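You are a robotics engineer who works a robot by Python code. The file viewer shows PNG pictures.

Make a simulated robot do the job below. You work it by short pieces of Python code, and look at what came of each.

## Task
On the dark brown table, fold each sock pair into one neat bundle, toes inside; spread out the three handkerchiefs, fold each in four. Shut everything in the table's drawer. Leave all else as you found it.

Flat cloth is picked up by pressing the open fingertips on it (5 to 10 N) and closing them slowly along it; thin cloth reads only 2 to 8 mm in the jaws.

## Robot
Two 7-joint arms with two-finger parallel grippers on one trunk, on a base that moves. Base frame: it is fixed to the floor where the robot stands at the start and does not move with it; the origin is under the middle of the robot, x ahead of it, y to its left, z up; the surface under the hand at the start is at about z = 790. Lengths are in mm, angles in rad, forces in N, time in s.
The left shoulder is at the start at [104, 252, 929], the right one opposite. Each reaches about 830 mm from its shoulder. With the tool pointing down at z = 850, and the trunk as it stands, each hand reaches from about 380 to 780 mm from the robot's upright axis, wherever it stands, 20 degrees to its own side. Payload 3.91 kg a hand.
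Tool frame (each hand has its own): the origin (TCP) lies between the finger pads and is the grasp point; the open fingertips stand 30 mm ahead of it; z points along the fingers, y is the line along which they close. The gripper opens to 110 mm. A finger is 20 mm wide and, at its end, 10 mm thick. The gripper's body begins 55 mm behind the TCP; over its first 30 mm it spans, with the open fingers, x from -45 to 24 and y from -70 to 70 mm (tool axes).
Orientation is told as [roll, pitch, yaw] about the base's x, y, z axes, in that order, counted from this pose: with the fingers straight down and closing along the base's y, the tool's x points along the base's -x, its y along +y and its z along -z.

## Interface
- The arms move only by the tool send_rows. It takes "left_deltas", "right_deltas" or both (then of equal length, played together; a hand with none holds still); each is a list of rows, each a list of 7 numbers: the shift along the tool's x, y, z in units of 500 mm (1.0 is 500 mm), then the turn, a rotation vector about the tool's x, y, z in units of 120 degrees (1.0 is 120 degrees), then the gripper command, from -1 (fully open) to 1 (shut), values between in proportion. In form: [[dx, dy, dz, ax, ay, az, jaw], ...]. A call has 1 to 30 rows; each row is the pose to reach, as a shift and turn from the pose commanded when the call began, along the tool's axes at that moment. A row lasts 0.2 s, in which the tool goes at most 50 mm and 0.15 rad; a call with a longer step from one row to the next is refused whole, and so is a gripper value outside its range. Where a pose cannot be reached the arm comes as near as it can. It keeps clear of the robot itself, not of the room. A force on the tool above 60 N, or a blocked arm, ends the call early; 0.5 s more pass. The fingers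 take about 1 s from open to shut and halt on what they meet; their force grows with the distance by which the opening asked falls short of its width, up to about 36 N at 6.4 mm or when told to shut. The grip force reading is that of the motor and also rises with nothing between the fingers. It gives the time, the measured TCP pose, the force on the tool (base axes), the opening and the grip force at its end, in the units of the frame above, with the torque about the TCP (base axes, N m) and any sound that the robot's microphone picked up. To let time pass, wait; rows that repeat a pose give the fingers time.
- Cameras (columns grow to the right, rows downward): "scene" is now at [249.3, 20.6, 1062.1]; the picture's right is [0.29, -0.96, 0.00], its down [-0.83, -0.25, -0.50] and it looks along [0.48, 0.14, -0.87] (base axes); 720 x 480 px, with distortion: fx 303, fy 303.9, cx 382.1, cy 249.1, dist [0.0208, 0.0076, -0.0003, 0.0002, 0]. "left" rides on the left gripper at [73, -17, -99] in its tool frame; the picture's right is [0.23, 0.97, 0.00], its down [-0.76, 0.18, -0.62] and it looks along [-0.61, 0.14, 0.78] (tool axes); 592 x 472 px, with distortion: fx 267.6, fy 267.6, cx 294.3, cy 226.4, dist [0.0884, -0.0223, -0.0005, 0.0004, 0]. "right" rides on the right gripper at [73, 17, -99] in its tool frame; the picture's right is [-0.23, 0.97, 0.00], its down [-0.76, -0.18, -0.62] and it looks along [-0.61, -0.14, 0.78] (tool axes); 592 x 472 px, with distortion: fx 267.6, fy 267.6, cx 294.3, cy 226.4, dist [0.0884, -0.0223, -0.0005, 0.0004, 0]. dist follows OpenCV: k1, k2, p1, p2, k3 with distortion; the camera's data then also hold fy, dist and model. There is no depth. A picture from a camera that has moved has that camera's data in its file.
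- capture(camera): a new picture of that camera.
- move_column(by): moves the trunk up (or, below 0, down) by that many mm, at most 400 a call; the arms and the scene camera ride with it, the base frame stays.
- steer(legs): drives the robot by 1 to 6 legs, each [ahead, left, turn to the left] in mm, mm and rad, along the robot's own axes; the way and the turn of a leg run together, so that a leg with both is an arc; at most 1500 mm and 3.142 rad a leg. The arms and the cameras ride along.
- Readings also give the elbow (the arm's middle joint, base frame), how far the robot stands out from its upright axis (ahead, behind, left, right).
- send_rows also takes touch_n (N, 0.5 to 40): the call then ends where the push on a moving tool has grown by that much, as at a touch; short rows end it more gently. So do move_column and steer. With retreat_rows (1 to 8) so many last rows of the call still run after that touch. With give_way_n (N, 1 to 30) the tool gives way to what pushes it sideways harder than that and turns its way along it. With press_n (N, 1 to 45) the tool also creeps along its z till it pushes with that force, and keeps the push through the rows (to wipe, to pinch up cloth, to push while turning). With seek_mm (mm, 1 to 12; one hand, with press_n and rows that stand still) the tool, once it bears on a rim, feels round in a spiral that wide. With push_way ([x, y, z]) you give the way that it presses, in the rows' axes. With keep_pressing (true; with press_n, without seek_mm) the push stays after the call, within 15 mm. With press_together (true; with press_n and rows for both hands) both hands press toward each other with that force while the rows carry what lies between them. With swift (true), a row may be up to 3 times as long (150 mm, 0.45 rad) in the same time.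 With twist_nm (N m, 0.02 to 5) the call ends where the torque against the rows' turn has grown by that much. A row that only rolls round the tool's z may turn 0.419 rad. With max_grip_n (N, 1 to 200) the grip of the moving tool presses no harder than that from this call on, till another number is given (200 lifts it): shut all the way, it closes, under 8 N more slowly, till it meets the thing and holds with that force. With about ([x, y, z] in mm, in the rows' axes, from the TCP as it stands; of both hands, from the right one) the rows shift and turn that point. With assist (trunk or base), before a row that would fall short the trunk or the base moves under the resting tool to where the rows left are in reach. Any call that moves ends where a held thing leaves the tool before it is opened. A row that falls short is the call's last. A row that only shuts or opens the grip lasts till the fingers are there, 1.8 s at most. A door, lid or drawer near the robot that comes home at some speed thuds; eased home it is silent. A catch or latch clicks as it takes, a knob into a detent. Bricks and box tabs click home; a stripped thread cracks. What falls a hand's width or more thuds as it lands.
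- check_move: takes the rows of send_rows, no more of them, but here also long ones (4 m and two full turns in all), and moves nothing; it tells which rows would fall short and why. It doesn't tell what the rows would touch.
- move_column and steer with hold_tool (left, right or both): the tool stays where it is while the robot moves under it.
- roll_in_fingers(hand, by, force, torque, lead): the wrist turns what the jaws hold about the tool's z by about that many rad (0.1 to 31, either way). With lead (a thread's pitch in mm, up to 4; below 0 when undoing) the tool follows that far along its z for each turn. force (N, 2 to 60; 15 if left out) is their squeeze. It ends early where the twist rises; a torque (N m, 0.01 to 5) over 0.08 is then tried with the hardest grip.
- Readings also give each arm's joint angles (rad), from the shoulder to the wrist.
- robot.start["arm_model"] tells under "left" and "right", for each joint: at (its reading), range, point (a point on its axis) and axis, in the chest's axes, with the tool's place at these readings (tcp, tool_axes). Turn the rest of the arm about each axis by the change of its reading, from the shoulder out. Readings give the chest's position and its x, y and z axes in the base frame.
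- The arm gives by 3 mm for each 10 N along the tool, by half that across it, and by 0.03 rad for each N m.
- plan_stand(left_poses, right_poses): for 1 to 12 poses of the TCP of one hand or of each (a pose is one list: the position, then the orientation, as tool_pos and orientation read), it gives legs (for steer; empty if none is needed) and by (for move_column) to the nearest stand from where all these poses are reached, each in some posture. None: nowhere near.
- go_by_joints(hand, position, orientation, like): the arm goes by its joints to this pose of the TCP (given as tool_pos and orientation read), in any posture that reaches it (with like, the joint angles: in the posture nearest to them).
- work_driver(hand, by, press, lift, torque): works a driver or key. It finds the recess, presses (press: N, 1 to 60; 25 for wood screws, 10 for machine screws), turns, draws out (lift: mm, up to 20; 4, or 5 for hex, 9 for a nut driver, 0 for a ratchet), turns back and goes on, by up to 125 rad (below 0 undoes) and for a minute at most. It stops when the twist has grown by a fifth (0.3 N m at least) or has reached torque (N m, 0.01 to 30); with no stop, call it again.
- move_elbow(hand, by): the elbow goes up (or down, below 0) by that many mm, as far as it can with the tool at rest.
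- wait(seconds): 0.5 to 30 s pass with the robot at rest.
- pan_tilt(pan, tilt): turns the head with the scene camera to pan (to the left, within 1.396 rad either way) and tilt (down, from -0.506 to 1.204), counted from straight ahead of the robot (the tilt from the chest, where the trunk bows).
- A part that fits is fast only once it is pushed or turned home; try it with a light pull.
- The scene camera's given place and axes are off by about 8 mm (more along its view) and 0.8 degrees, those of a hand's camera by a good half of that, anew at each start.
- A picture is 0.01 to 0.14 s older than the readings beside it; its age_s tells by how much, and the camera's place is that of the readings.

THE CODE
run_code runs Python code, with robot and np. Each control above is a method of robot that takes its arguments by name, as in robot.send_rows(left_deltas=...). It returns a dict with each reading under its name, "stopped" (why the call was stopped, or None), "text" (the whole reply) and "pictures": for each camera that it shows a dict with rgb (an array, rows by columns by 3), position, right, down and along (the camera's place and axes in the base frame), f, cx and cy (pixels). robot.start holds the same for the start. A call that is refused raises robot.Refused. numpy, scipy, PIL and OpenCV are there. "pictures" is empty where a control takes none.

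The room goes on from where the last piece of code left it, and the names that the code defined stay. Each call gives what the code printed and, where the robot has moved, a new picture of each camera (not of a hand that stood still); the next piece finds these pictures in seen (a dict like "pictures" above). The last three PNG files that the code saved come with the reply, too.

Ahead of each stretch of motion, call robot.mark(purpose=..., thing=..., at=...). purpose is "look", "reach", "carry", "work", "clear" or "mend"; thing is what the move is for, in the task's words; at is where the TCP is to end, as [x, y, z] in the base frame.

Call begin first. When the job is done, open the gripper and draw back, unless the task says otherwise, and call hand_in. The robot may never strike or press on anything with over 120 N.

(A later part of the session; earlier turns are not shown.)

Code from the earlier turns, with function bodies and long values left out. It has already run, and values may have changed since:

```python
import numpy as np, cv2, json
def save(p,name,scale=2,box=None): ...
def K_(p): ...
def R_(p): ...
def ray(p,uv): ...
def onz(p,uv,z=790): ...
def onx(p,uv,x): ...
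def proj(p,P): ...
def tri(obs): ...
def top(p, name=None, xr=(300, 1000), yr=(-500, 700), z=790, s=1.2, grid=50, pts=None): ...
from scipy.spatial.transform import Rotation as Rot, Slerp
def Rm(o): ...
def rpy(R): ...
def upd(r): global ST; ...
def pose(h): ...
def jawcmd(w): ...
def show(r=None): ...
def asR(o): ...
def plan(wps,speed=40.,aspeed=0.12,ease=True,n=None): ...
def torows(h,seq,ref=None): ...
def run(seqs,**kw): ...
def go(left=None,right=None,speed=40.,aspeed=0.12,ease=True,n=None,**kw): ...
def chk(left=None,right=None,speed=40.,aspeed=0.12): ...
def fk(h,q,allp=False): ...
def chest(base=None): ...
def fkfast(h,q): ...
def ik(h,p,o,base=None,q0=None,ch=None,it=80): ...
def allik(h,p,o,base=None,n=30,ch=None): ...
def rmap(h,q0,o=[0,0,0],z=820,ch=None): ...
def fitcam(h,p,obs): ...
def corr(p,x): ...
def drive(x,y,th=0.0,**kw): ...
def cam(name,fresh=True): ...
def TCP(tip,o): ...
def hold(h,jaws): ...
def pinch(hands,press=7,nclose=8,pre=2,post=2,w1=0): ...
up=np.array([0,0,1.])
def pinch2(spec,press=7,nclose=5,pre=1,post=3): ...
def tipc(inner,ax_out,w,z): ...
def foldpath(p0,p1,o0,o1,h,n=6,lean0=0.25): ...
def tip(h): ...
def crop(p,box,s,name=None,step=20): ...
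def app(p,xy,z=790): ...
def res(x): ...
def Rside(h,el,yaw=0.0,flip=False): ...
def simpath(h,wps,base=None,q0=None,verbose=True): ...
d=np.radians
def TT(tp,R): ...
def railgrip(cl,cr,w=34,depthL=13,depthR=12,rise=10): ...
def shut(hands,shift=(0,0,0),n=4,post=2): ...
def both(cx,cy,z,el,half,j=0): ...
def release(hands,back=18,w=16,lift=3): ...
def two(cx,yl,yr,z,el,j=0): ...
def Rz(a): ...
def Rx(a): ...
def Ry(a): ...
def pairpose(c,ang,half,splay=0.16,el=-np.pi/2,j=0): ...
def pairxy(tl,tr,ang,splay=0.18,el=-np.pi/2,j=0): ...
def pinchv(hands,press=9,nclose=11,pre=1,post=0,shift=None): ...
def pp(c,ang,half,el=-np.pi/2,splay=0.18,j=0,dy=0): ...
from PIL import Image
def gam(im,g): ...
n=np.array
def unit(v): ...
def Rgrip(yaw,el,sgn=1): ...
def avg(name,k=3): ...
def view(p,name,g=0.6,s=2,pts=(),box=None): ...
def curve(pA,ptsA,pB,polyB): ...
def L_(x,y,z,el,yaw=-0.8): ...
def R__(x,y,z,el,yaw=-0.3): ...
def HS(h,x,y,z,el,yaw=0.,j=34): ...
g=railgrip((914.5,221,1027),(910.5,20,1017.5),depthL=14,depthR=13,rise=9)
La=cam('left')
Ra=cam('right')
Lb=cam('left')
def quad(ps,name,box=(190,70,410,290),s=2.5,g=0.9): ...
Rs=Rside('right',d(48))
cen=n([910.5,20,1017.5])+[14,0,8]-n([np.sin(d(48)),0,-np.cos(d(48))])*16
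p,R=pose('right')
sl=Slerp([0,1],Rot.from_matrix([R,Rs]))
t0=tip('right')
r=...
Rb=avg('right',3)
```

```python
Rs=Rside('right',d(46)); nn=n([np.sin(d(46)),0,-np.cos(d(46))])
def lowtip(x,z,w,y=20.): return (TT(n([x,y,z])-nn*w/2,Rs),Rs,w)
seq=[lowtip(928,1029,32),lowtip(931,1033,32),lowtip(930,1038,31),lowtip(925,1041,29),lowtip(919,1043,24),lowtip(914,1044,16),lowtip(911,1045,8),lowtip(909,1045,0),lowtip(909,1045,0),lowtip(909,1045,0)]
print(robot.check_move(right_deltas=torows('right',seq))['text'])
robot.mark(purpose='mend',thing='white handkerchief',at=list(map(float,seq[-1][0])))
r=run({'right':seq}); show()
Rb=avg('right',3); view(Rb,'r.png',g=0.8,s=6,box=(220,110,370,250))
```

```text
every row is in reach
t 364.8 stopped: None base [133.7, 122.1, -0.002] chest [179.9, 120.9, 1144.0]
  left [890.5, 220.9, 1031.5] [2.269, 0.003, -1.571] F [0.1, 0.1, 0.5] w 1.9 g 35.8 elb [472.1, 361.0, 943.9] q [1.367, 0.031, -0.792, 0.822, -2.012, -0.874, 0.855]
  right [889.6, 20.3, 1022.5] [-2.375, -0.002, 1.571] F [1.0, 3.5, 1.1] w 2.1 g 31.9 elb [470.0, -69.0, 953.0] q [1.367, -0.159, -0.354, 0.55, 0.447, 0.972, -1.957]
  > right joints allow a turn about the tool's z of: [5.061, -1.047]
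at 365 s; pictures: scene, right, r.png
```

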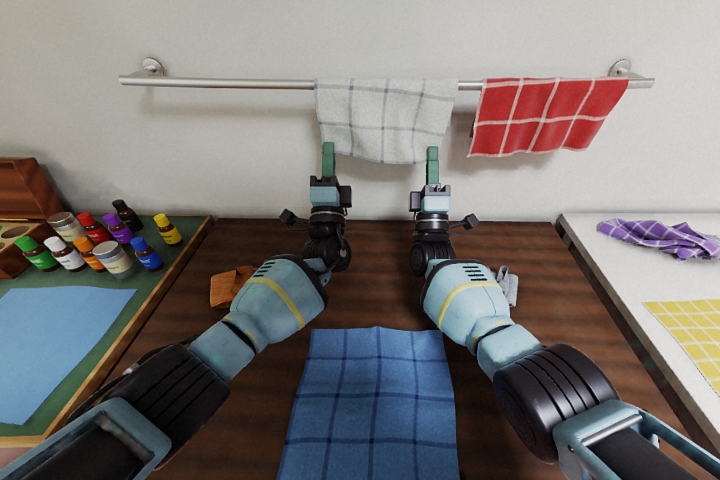

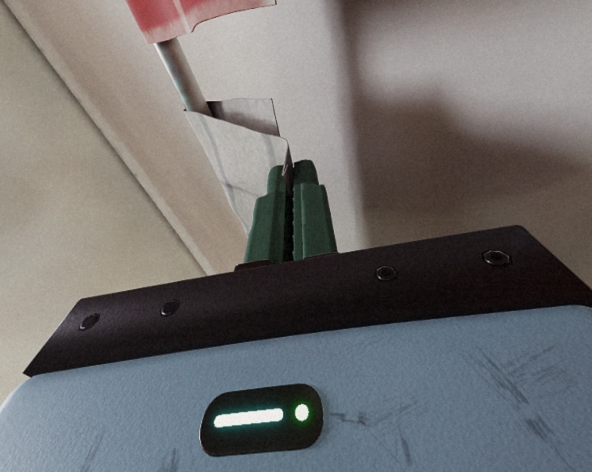

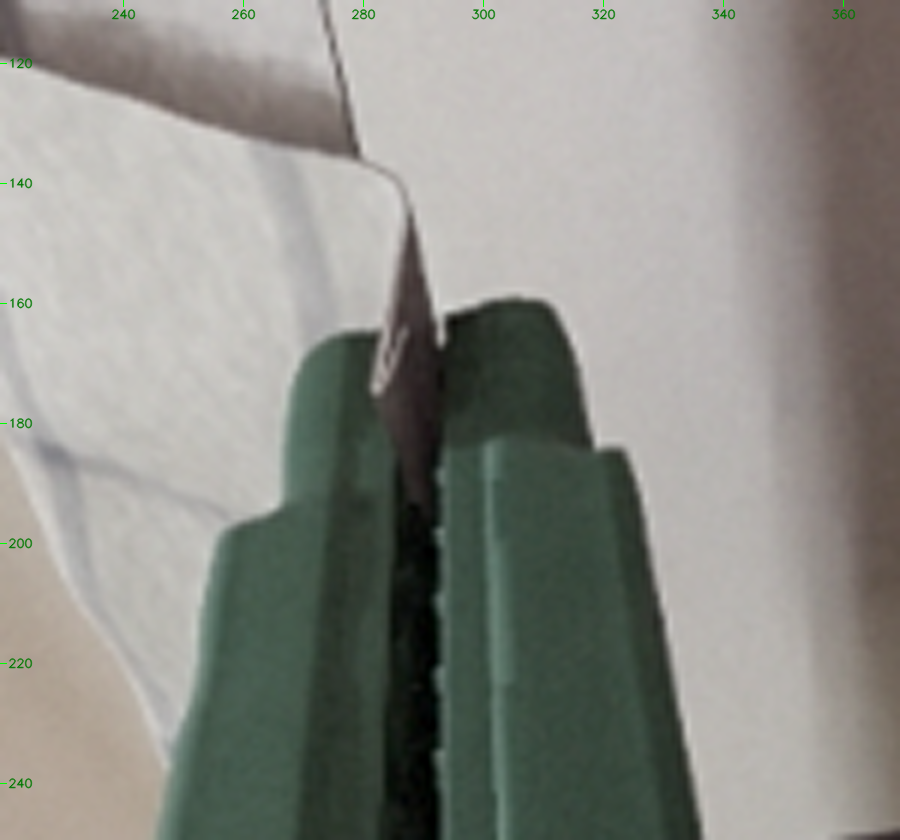

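```python
S=avg('scene',4); view(S,'s.png',g=1.3,s=8,box=(305,115,465,185))
Rb=avg('right',6); view(Rb,'r.png',g=0.7,s=14,box=(265,130,315,200))
Lb=avg('left',6); view(Lb,'l.png',g=0.7,s=10,box=(270,140,340,220))
```

```text
at 365 s; pictures: s.png, r.png, l.png
```

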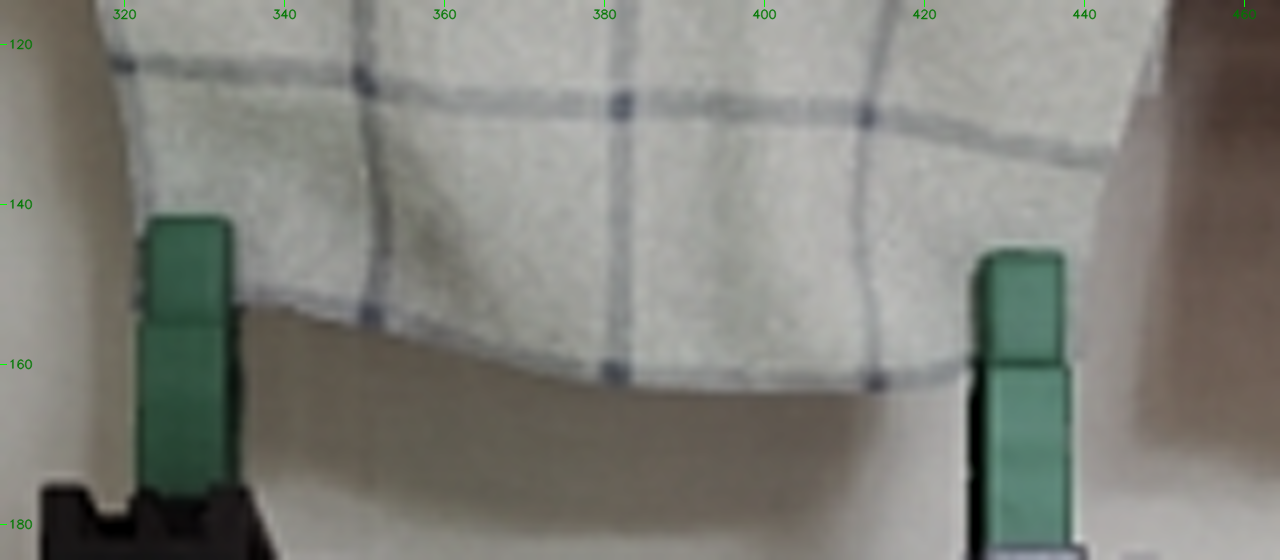

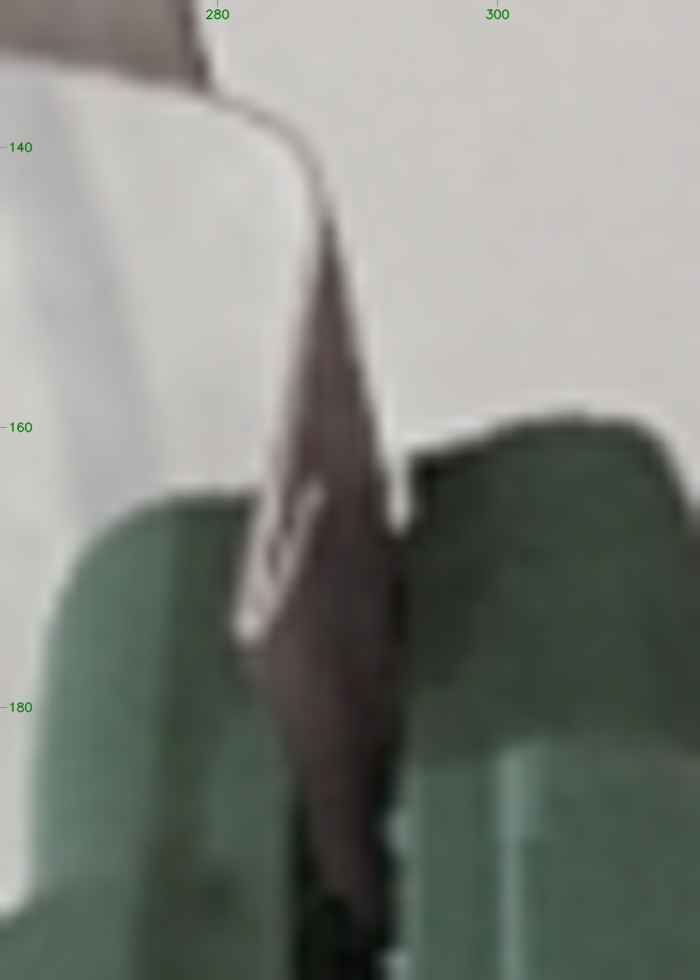

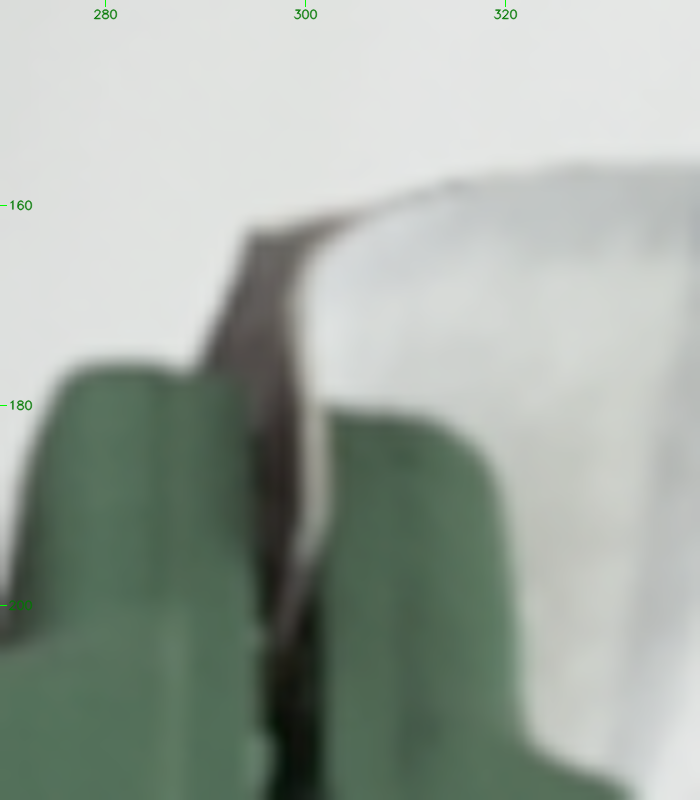

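```python
cy=120.5
P=[both(865,cy,1078,26,0) for _ in range(1)]
path=[both(865,cy,1080,d(26),101.5),both(790,cy,1092,d(0),103),both(745,cy,1095,d(-22),104)]
WL=[a for a,b in path]; WR=[b for a,b in path]
simpath('left',[(a,b) for a,b,c in WL]); simpath('right',[(a,b) for a,b,c in WR]); c=chk(left=WL,right=WR)
if 'every row' in c['text']:
    robot.mark(purpose='carry',thing='white handkerchief',at=list(map(float,WL[-1][0])))
    r=go(left=WL,right=WR,speed=24,aspeed=0.11); show()
    S=cam('scene'); view(S,'s.png',g=1)
```

```text
left [ 840.  222. 1067.] err 0.0 dq 0.42 q [ 1.06 -0.05 -0.4   1.46 -1.47 -0.41 -0.1 ] elb [407. 344. 875.] wr [669. 222. 984.]
   left [ 762.  224. 1092.] err 0.2 dq 0.48 q [ 1.05  0.   -0.48  1.97 -0.45 -1.08 -1.07] elb [404. 360. 872.] wr [ 572.  224. 1092.]
   left [ 719.  224. 1106.] err 0.0 dq 0.15 q [ 1.19 -0.1  -0.42  2.08 -0.27 -1.68 -1.26] elb [438. 327. 906.] wr [ 543.  225. 1177.]
   right [ 836.   19. 1067.] err 0.2 dq 0.55 q [ 0.99 -0.36 -0.04  1.47  0.98  0.07 -2.91] elb [377. -13. 879.] wr [665.  19. 983.]
   right [ 758.   18. 1092.] err 0.3 dq 1.69 q [ 0.94 -0.26 -0.29  1.98 -0.46 -0.95 -1.39] elb [368. -37. 864.] wr [ 568.   18. 1092.]
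   right [ 715.   16. 1106.] err 0.1 dq 0.16 q [ 1.1  -0.36 -0.26  2.09 -0.44 -1.58 -1.54] elb [402.  -7. 902.] wr [ 539.   16. 1178.]
12 rows: right hand would fall short: row 7, 8, 9, 10, 11, 12 (row 7: joint 5, 7 at its end (1 is at the shoulder); short by 5.0 mm and 0.035 rad; another posture of the arm reaches the last pose; with assist the robot looks for a place from which the rows are in reach)
at 365 s; pictures: scene
```

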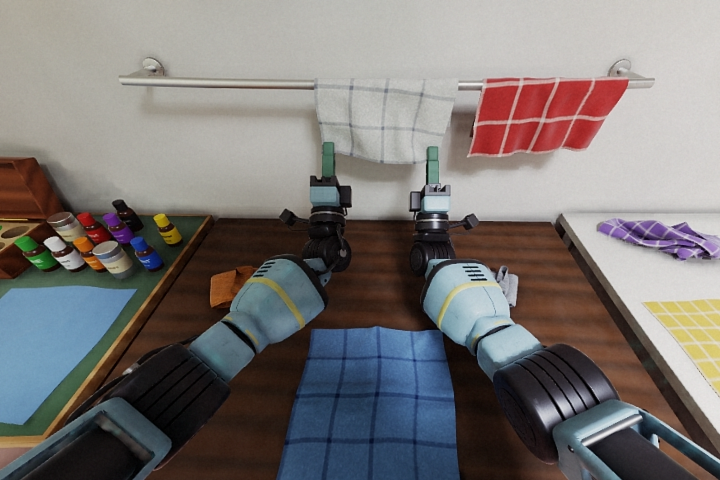

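```python
def HJ(h,x,y,z,el,yaw=0.): return HS(h,x,y,z,el,yaw,0)
for yw in (0.08,0.14,0.2,0.26,0.35,0.5):
    WR=[HJ('right',865,19,1080,28,yw),HJ('right',800,17.5,1092,2,yw),HJ('right',750,16.5,1095,-22,yw*0.5)]
    WL=[HJ('left',867,222,1080,26,0),HJ('left',802,223.5,1092,0,0),HJ('left',752,224.5,1095,-22,0)]
    ext=[HJ('right',800,16.5,1050,-32,0),HJ('right',720,16.5,930,-47,0),HJ('right',640,16.5,850,-56,0)]
    q,w=simpath('right',[(a,b) for a,b,c in WR],verbose=False); print(yw,round(w,1),q.round(2),end=' | '); c=chk(right=WR+ext,speed=24)
```

```text
0.08 0.2 [ 1.11 -0.36 -0.23  2.07 -0.38 -1.57 -1.57] | 27 rows: right hand would fall short: row 8, 9, 10, 11, 12, 13, 14, 15, 16, 17, 18, 19, 20, 21, 22, 23, 24, 25, 26, 27 (row 8: joint 5, 7 at its end (1 is at the shoulder); short by 8.0 mm and 0.052 rad; another posture of the arm reaches the last pose; with assist the robot looks for a place from which the rows are in reach)
0.14 0.2 [ 1.11 -0.36 -0.21  2.08 -0.35 -1.57 -1.6 ] | 27 rows: every row is in reach
0.2 0.3 [ 1.11 -0.36 -0.19  2.09 -0.31 -1.57 -1.63] | 27 rows: every row is in reach
0.26 0.2 [ 1.11 -0.36 -0.17  2.09 -0.27 -1.57 -1.66] | 28 rows: every row is in reach
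0.35 0.1 [ 1.11 -0.36 -0.14  2.1  -0.22 -1.58 -1.7 ] | 29 rows: every row is in reach
0.5 0.1 [ 1.21  0.05 -0.36  2.1   0.12 -1.6  -1.31] | 30 rows: every row is in reach
at 365 s; pictures: scene
```

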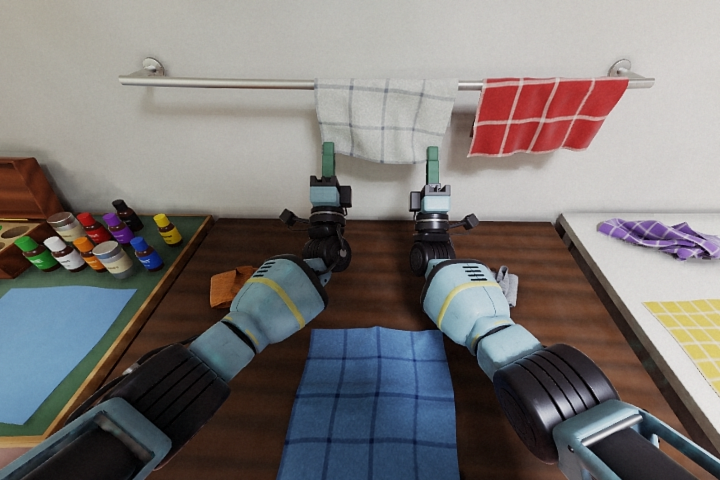

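```python
yw=0.22
WR=[HJ('right',865,20,1080,28,yw),HJ('right',800,18.5,1092,2,yw),HJ('right',750,17,1095,-22,0.1)]
WL=[HJ('left',867,222,1080,26,0),HJ('left',802,223,1092,0,0),HJ('left',752,224.5,1095,-22,0)]
c=chk(left=WL,right=WR,speed=24,aspeed=0.11)
if 'every row' in c['text']:
    robot.mark(purpose='carry',thing='white handkerchief',at=list(map(float,WL[-1][0])))
    r=go(left=WL,right=WR,speed=24,aspeed=0.11); show()
    S=cam('scene'); view(S,'s.png',g=1)
```

```text
14 rows: every row is in reach
t 368.7 stopped: None base [133.7, 122.1, -0.002] chest [180.0, 120.9, 1144.1]
  left [724.3, 224.8, 1106.5] [1.185, -0.004, -1.566] F [-0.2, 0.4, 0.5] w 1.9 g 36.3 elb [444.1, 338.0, 911.1] q [1.218, -0.065, -0.438, 2.056, -0.241, -1.679, -1.211]
  right [722.0, 13.8, 1106.3] [-1.187, 0.002, 1.677] F [1.7, 1.3, 0.5] w 2.1 g 31.5 elb [425.9, -68.1, 901.1] q [1.157, -0.166, -0.309, 2.087, -0.188, -1.623, -1.428]
  > left joints allow a turn about the tool's z of: [3.665, -0.698]
  > right joints allow a turn about the tool's z of: [0.349, -3.665]
at 369 s; pictures: scene, right, left, s.png
```

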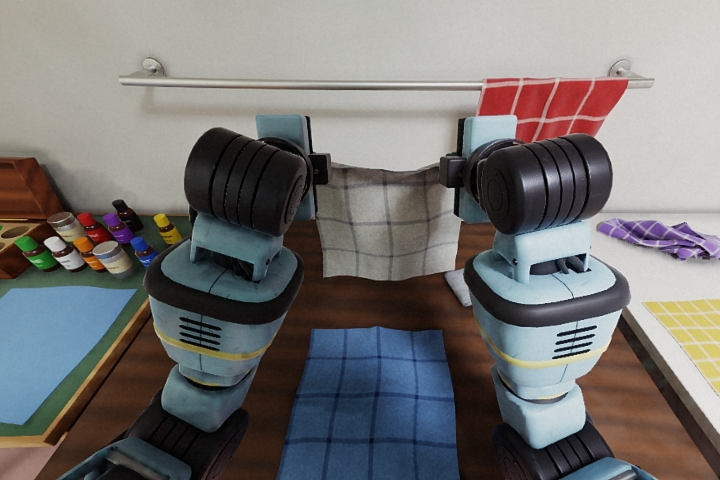

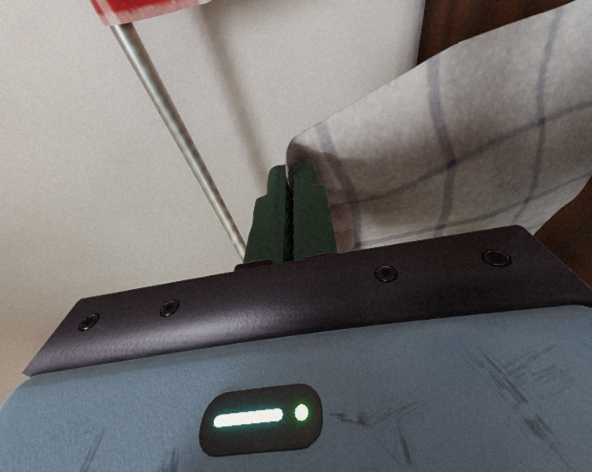

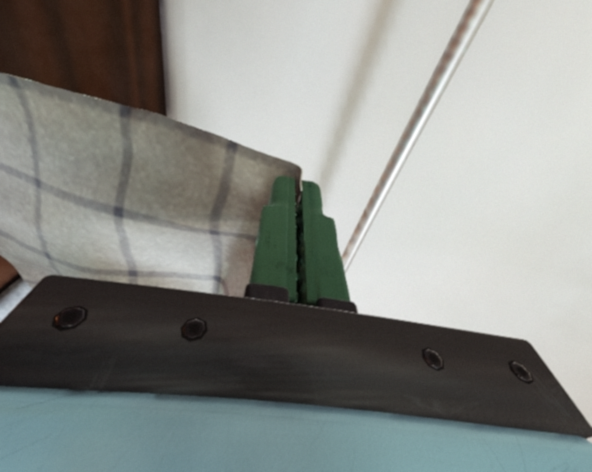

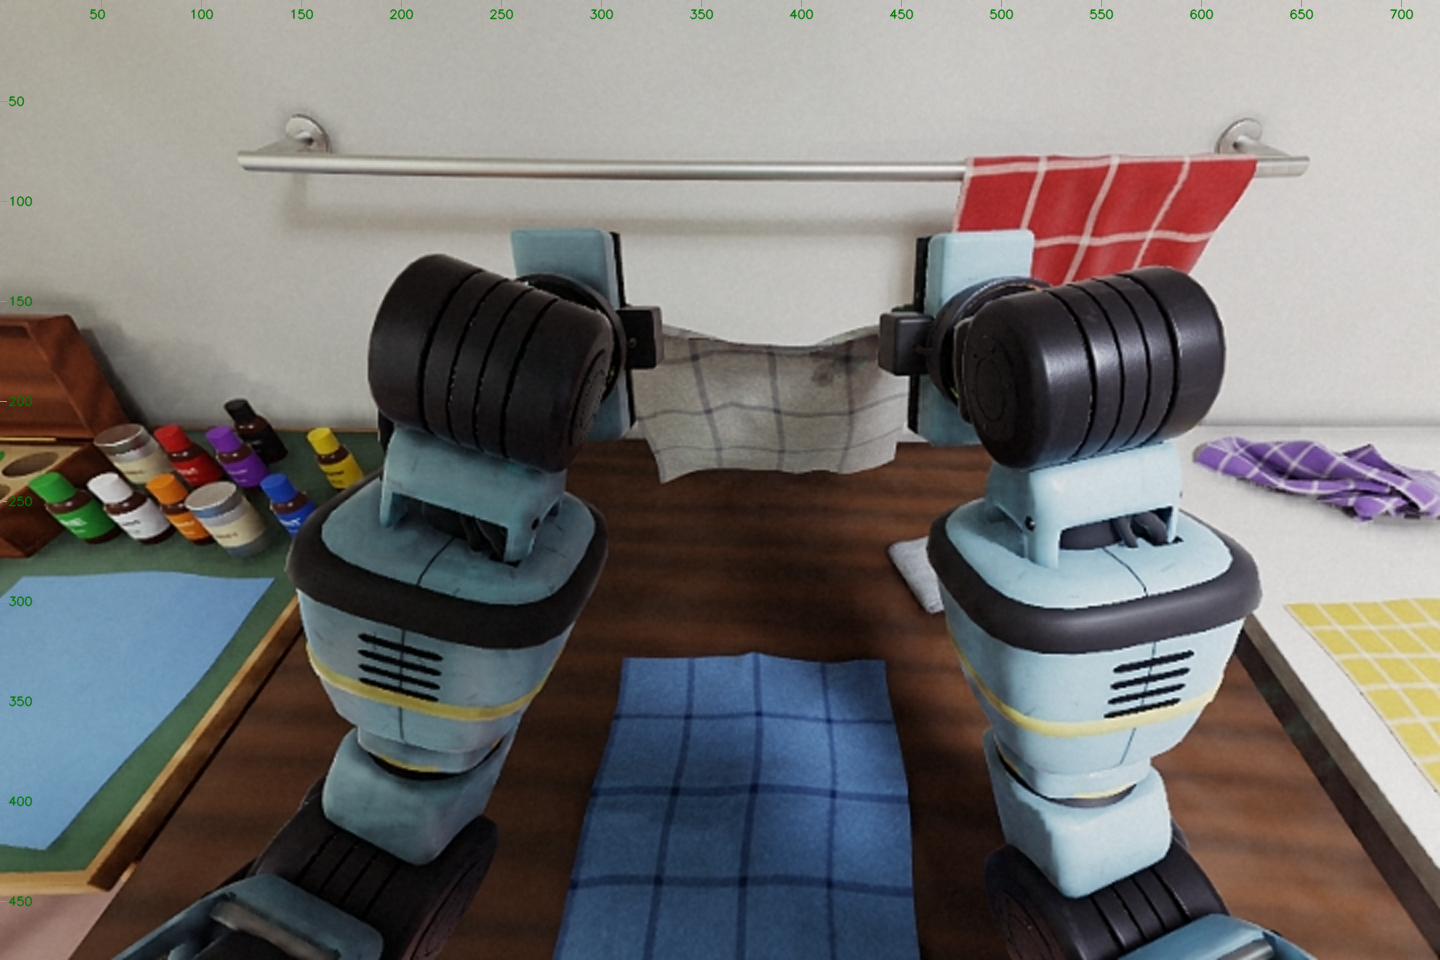

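```python
robot.mark(purpose='carry',thing='white handkerchief',at=[535.,535.,1106.])
r=drive(-58,432); show()
S=avg('scene',1); La=cam('left'); Ra=cam('right'); view(S,'s.png',g=1)
```

```text
t 373.4 stopped: None base [-56.3, 434.5, -0.005] chest [-12.7, 434.8, 1144.4]
  left [531.7, 538.2, 1106.8] [1.186, -0.002, -1.566] F [-0.2, 0.1, -0.2] w 1.9 g 35.9 elb [251.0, 652.0, 911.1] q [1.218, -0.065, -0.44, 2.056, -0.243, -1.677, -1.21]
  right [529.6, 327.3, 1106.1] [-1.187, 0.002, 1.677] F [1.5, 1.6, 0.3] w 2.1 g 31.6 elb [233.0, 245.9, 901.1] q [1.155, -0.166, -0.307, 2.087, -0.187, -1.621, -1.428]
at 375 s; pictures: scene, right, left, s.png
```

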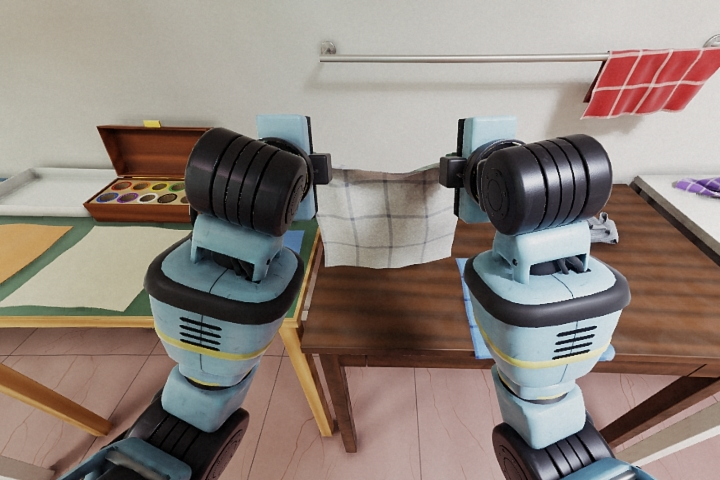

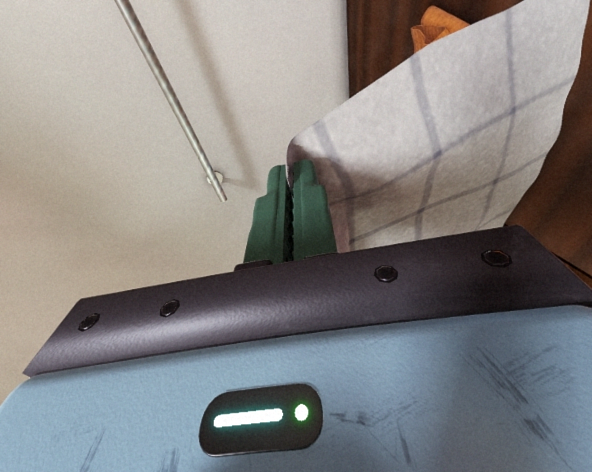

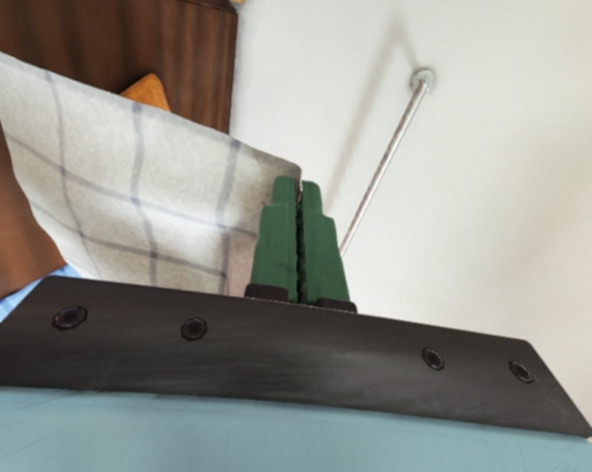

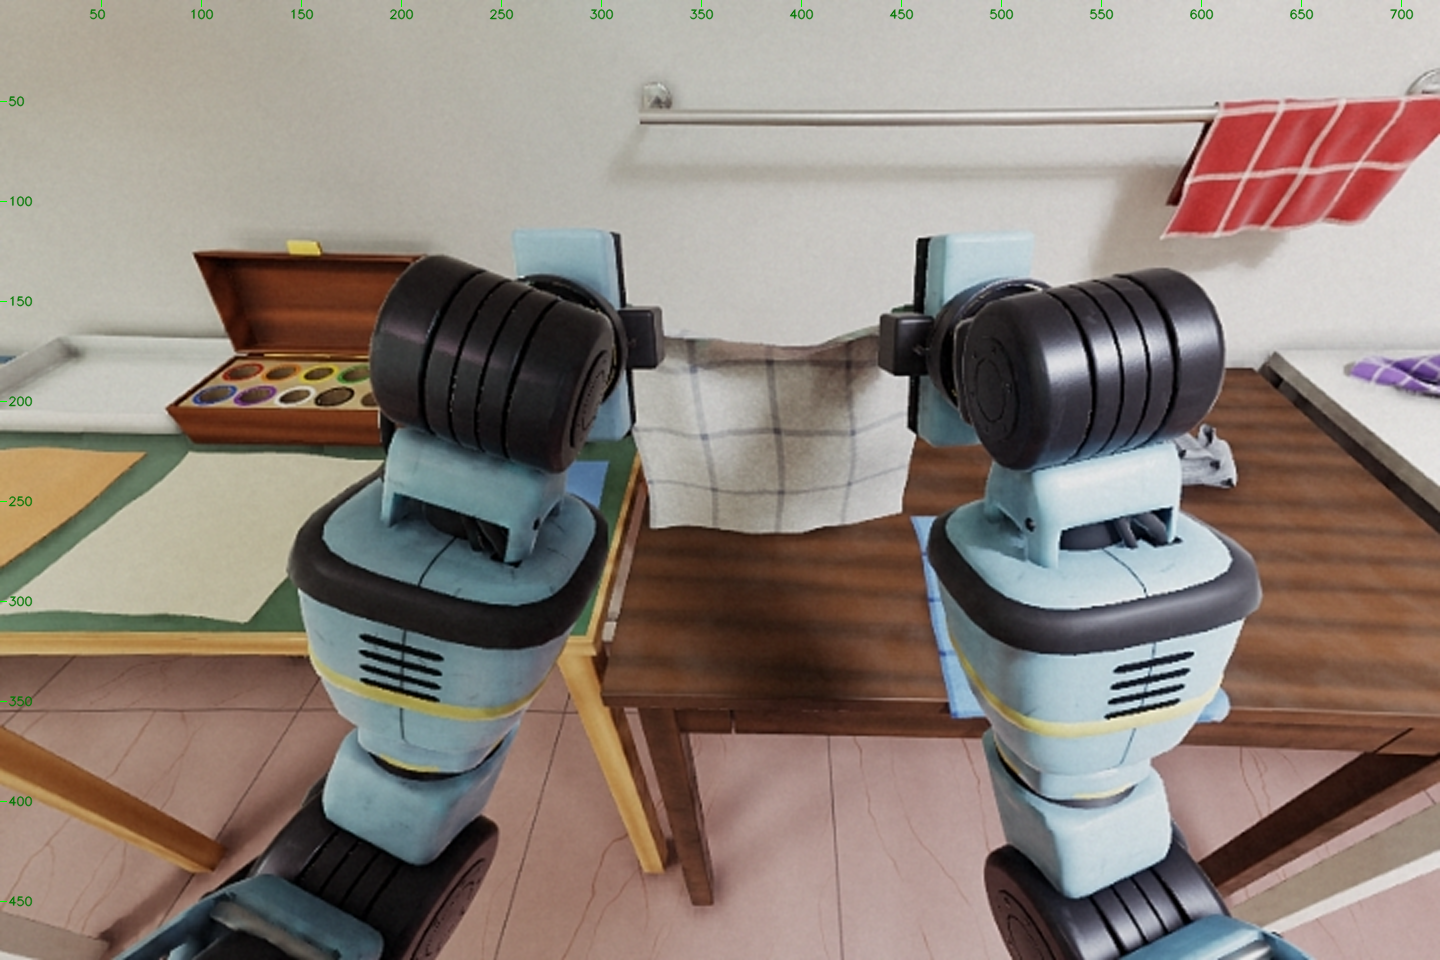

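```python
S=cam('scene'); La=cam('left'); Ra=cam('right')
for uv in [(325,263),(386,267),(450,256)]: print([np.round(onx(S,uv,x)) for x in (560,580,600)])
print('c2r3',*tri([(S,(388,245)),(La,(62,172))]),'c3r3',*tri([(S,(420,240)),(Ra,(537,130))]))
print('edge',[onz(S,uv,791.5).round(1) for uv in [(303,346),(380,349),(465,352)]])
cy=433
def laypath(cy,xe,half,xt,L=224):
    # xe: final tip x (middle), xt: touch-down x
    return [both(xt+12,cy,792+L+28,d(-30),half),both(xt-14,cy,792+L-14,d(-36),half),both(xe+122,cy,893,d(-47),half),both(xe+30,cy,815,d(-55),half),both(xe,cy,801.5,d(-56),half)]
path=laypath(cy,423,105,655)
WL=[a for a,b in path]; WR=[b for a,b in path]
simpath('left',[(a,b) for a,b,c in WL]); simpath('right',[(a,b) for a,b,c in WR]); c=chk(left=WL,right=WR,speed=24)
```

```text
[array([560., 545., 879.]), array([580., 551., 859.]), array([600., 556., 838.])]
[array([560., 425., 867.]), array([580., 424., 846.]), array([600., 424., 825.])]
[array([560., 301., 898.]), array([580., 294., 878.]), array([600., 288., 859.])]
c2r3 [609.91 427.   863.3 ] [array([-3.4,  6.3]), array([19.8,  7.2])] c3r3 [543.61 360.85 945.13] [array([2. , 3.5]), array([-15.5,   5.6])]
edge [array([430.6, 579.7, 791.5]), array([424. , 436.5, 791.5]), array([418.1, 280.9, 791.5])]
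   left [ 643.  538. 1059.] err 0.0 dq 0.11 q [ 1.35 -0.08 -0.36  1.57 -0.14 -1.44 -1.21] elb [279. 648. 946.] wr [ 479.  538. 1154.]
   left [ 619.  538. 1020.] err 0.0 dq 0.05 q [ 1.27 -0.08 -0.36  1.63 -0.13 -1.53 -1.21] elb [263. 649. 926.] wr [ 465.  538. 1131.]
   left [527. 538. 915.] err 0.0 dq 0.05 q [ 0.98 -0.05 -0.42  1.88 -0.14 -1.67 -1.19] elb [191. 658. 858.] wr [ 397.  538. 1054.]
   left [438. 538. 840.] err 0.0 dq 0.05 q [ 0.72 -0.01 -0.48  2.06 -0.18 -1.73 -1.14] elb [113. 670. 819.] wr [329. 538. 995.]
   left [408. 538. 826.] err 0.0 dq 0.04 q [ 0.63  0.01 -0.51  2.13 -0.2  -1.74 -1.13] elb [ 86. 676. 811.] wr [302. 538. 984.]
   right [ 639.  328. 1059.] err 0.0 dq 0.11 q [ 1.31 -0.19 -0.24  1.58 -0.23 -1.43 -1.34] elb [266. 251. 940.] wr [ 475.  328. 1154.]
   right [ 615.  328. 1020.] err 0.0 dq 0.05 q [ 1.23 -0.19 -0.25  1.65 -0.23 -1.51 -1.34] elb [250. 253. 920.] wr [ 461.  328. 1131.]
   right [523. 328. 915.] err 0.0 dq 0.05 q [ 0.92 -0.18 -0.31  1.89 -0.25 -1.65 -1.34] elb [172. 250. 854.] wr [ 393.  328. 1054.]
   right [434. 328. 840.] err 0.0 dq 0.06 q [ 0.64 -0.14 -0.38  2.07 -0.28 -1.7  -1.31] elb [ 88. 241. 817.] wr [325. 328. 995.]
   right [404. 328. 826.] err 0.0 dq 0.04 q [ 0.56 -0.13 -0.41  2.14 -0.3  -1.7  -1.3 ] elb [ 60. 237. 810.] wr [298. 328. 984.]
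22 rows: every row is in reach
at 375 s; pictures: scene
```

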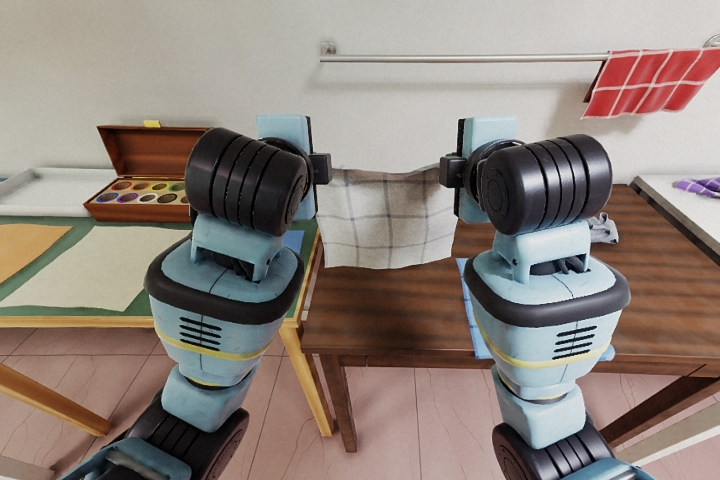

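```python
path=laypath(433,423,105,660)
WL=[a for a,b in path]; WR=[b for a,b in path]
robot.mark(purpose='work',thing='white handkerchief',at=list(map(float,WL[-1][0])))
r=go(left=WL,right=WR,speed=23,aspeed=0.11); show()
S=avg('scene',2); view(S,'s.png',g=1,s=3,box=(220,160,560,420)); top(S,'t.png',(340,860),(150,650),793,2.0)
```

```text
t 380.2 stopped: None base [-56.5, 434.8, -0.005] chest [-13.4, 435.9, 1144.4]
  left [407.4, 538.6, 826.6] [0.597, 0.0, -1.571] F [0.3, 0.0, 0.0] w 1.9 g 36.1 elb [86.2, 677.0, 811.2] q [0.634, 0.014, -0.513, 2.128, -0.201, -1.737, -1.122]
  right [403.6, 329.0, 826.8] [-0.595, 0.002, 1.572] F [1.0, 0.5, 0.2] w 2.1 g 31.4 elb [60.9, 233.9, 810.0] q [0.56, -0.115, -0.422, 2.138, -0.295, -1.702, -1.288]
  > left joints allow a turn about the tool's z of: [3.84, -0.524]
  > right joints allow a turn about the tool's z of: [0.0, -3.84]
at 380 s; pictures: scene, right, left, s.png, t.png
```

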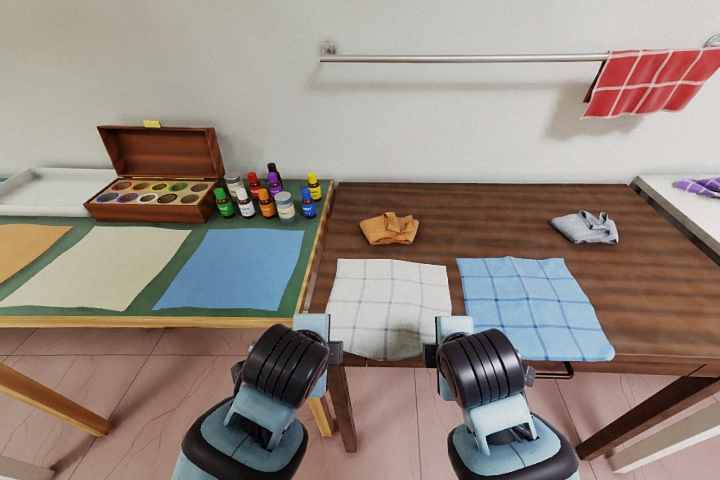

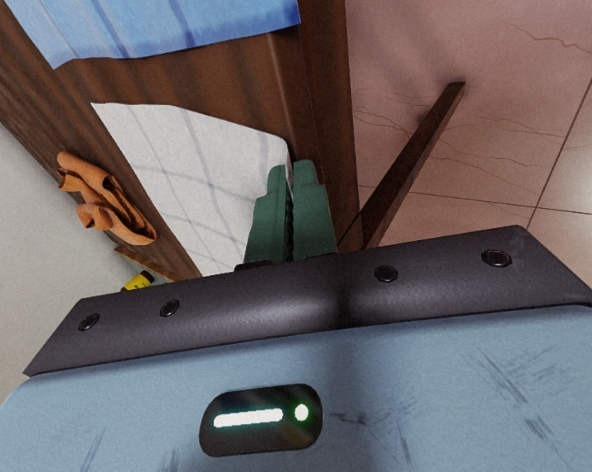

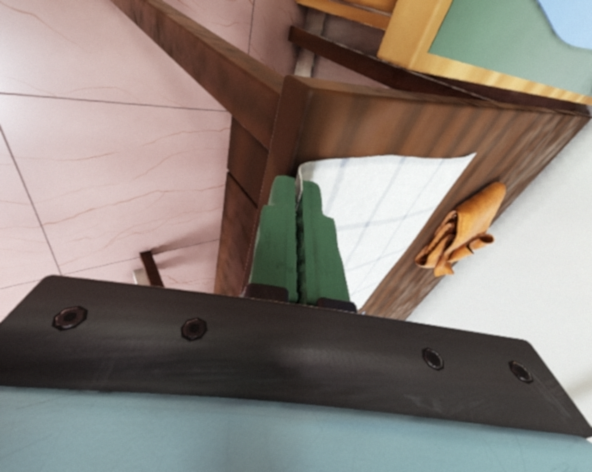

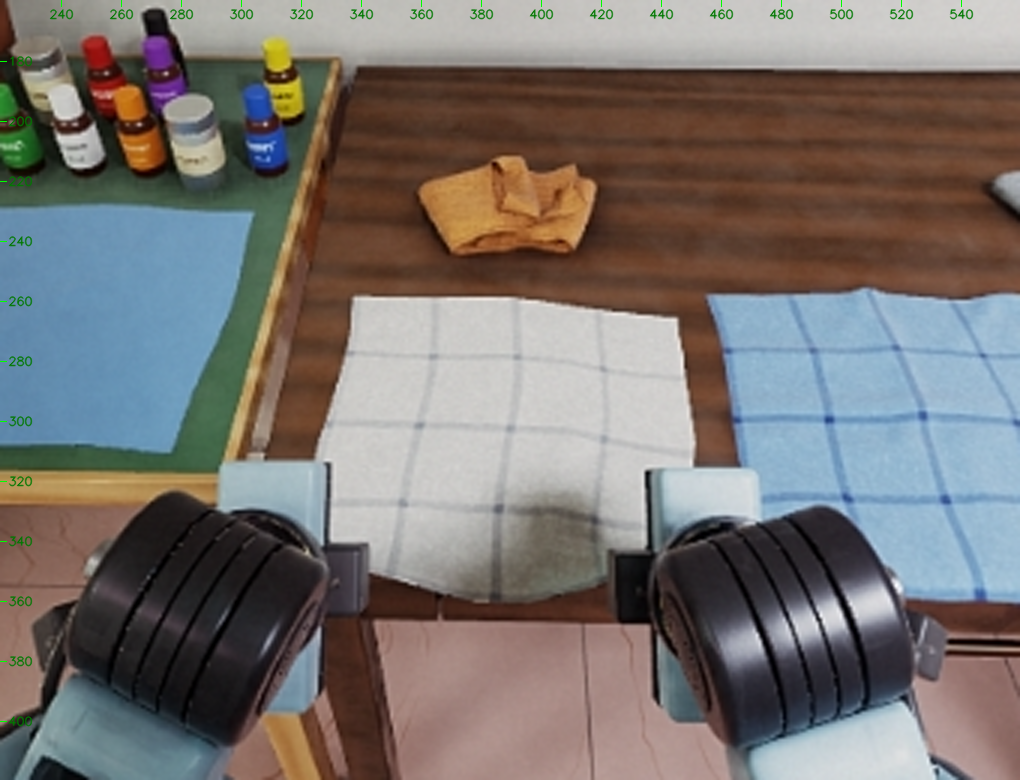

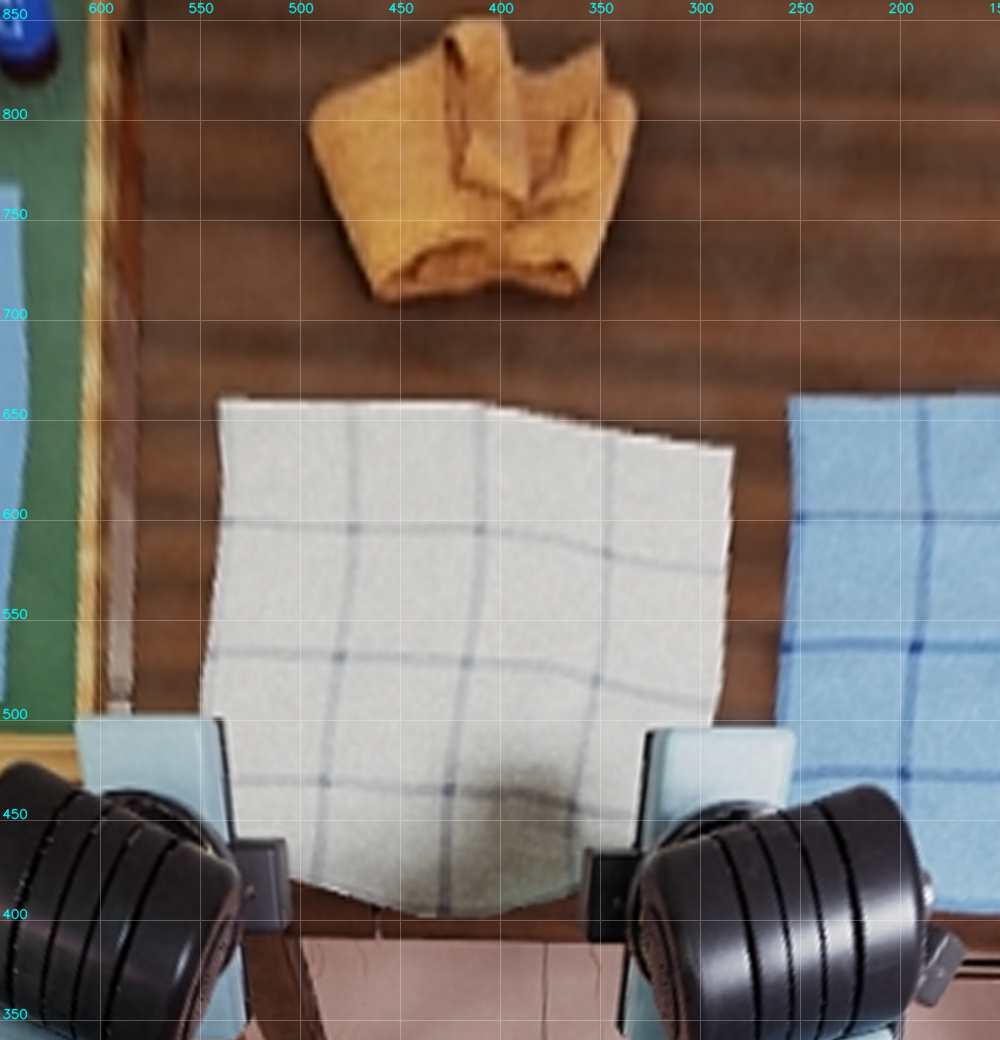

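```python
robot.mark(purpose='clear',thing='white handkerchief',at=list(map(float,pose('left')[0]+[-40,0,30])))
s={}
for h in ('left','right'):
    p,R=pose(h); b=n([-1.,0,0])
    s[h]=[(p+up*1.5,R,9),(p+up*2,R,16),(p+b*5+up*2,R,18),(p+b*18+up*1,R,20),(p+b*34+up*1,R,22),(p+b*48+up*8,R,26),(p+b*52+up*30,R,30)]
r=run(s); show()
S=avg('scene',2); top(S,'t.png',(340,860),(150,650),793,2.0)
La=avg('left',2); Ra=avg('right',2); view(Ra,'r.png',g=0.9,s=4,box=(170,60,420,260))
```

```text
t 382.7 stopped: None base [-56.5, 434.8, -0.005] chest [-13.4, 435.9, 1144.0]
  left [355.4, 538.4, 856.2] [0.599, 0.0, -1.571] F [0.0, 0.1, 0.2] w 29.8 g 0.1 elb [65.1, 677.1, 807.1] q [0.576, 0.017, -0.581, 2.325, -0.265, -1.887, -1.121]
  right [352.7, 329.0, 856.6] [-0.597, 0.0, 1.573] F [1.1, 0.7, -0.2] w 30.0 g 0.1 elb [35.0, 238.9, 807.1] q [0.485, -0.124, -0.494, 2.334, -0.37, -1.833, -1.309]
  > left joints allow a turn about the tool's z of: [4.014, -0.349]
  > right joints allow a turn about the tool's z of: [0.0, -4.014]
at 383 s; pictures: scene, right, left, t.png, r.png
```

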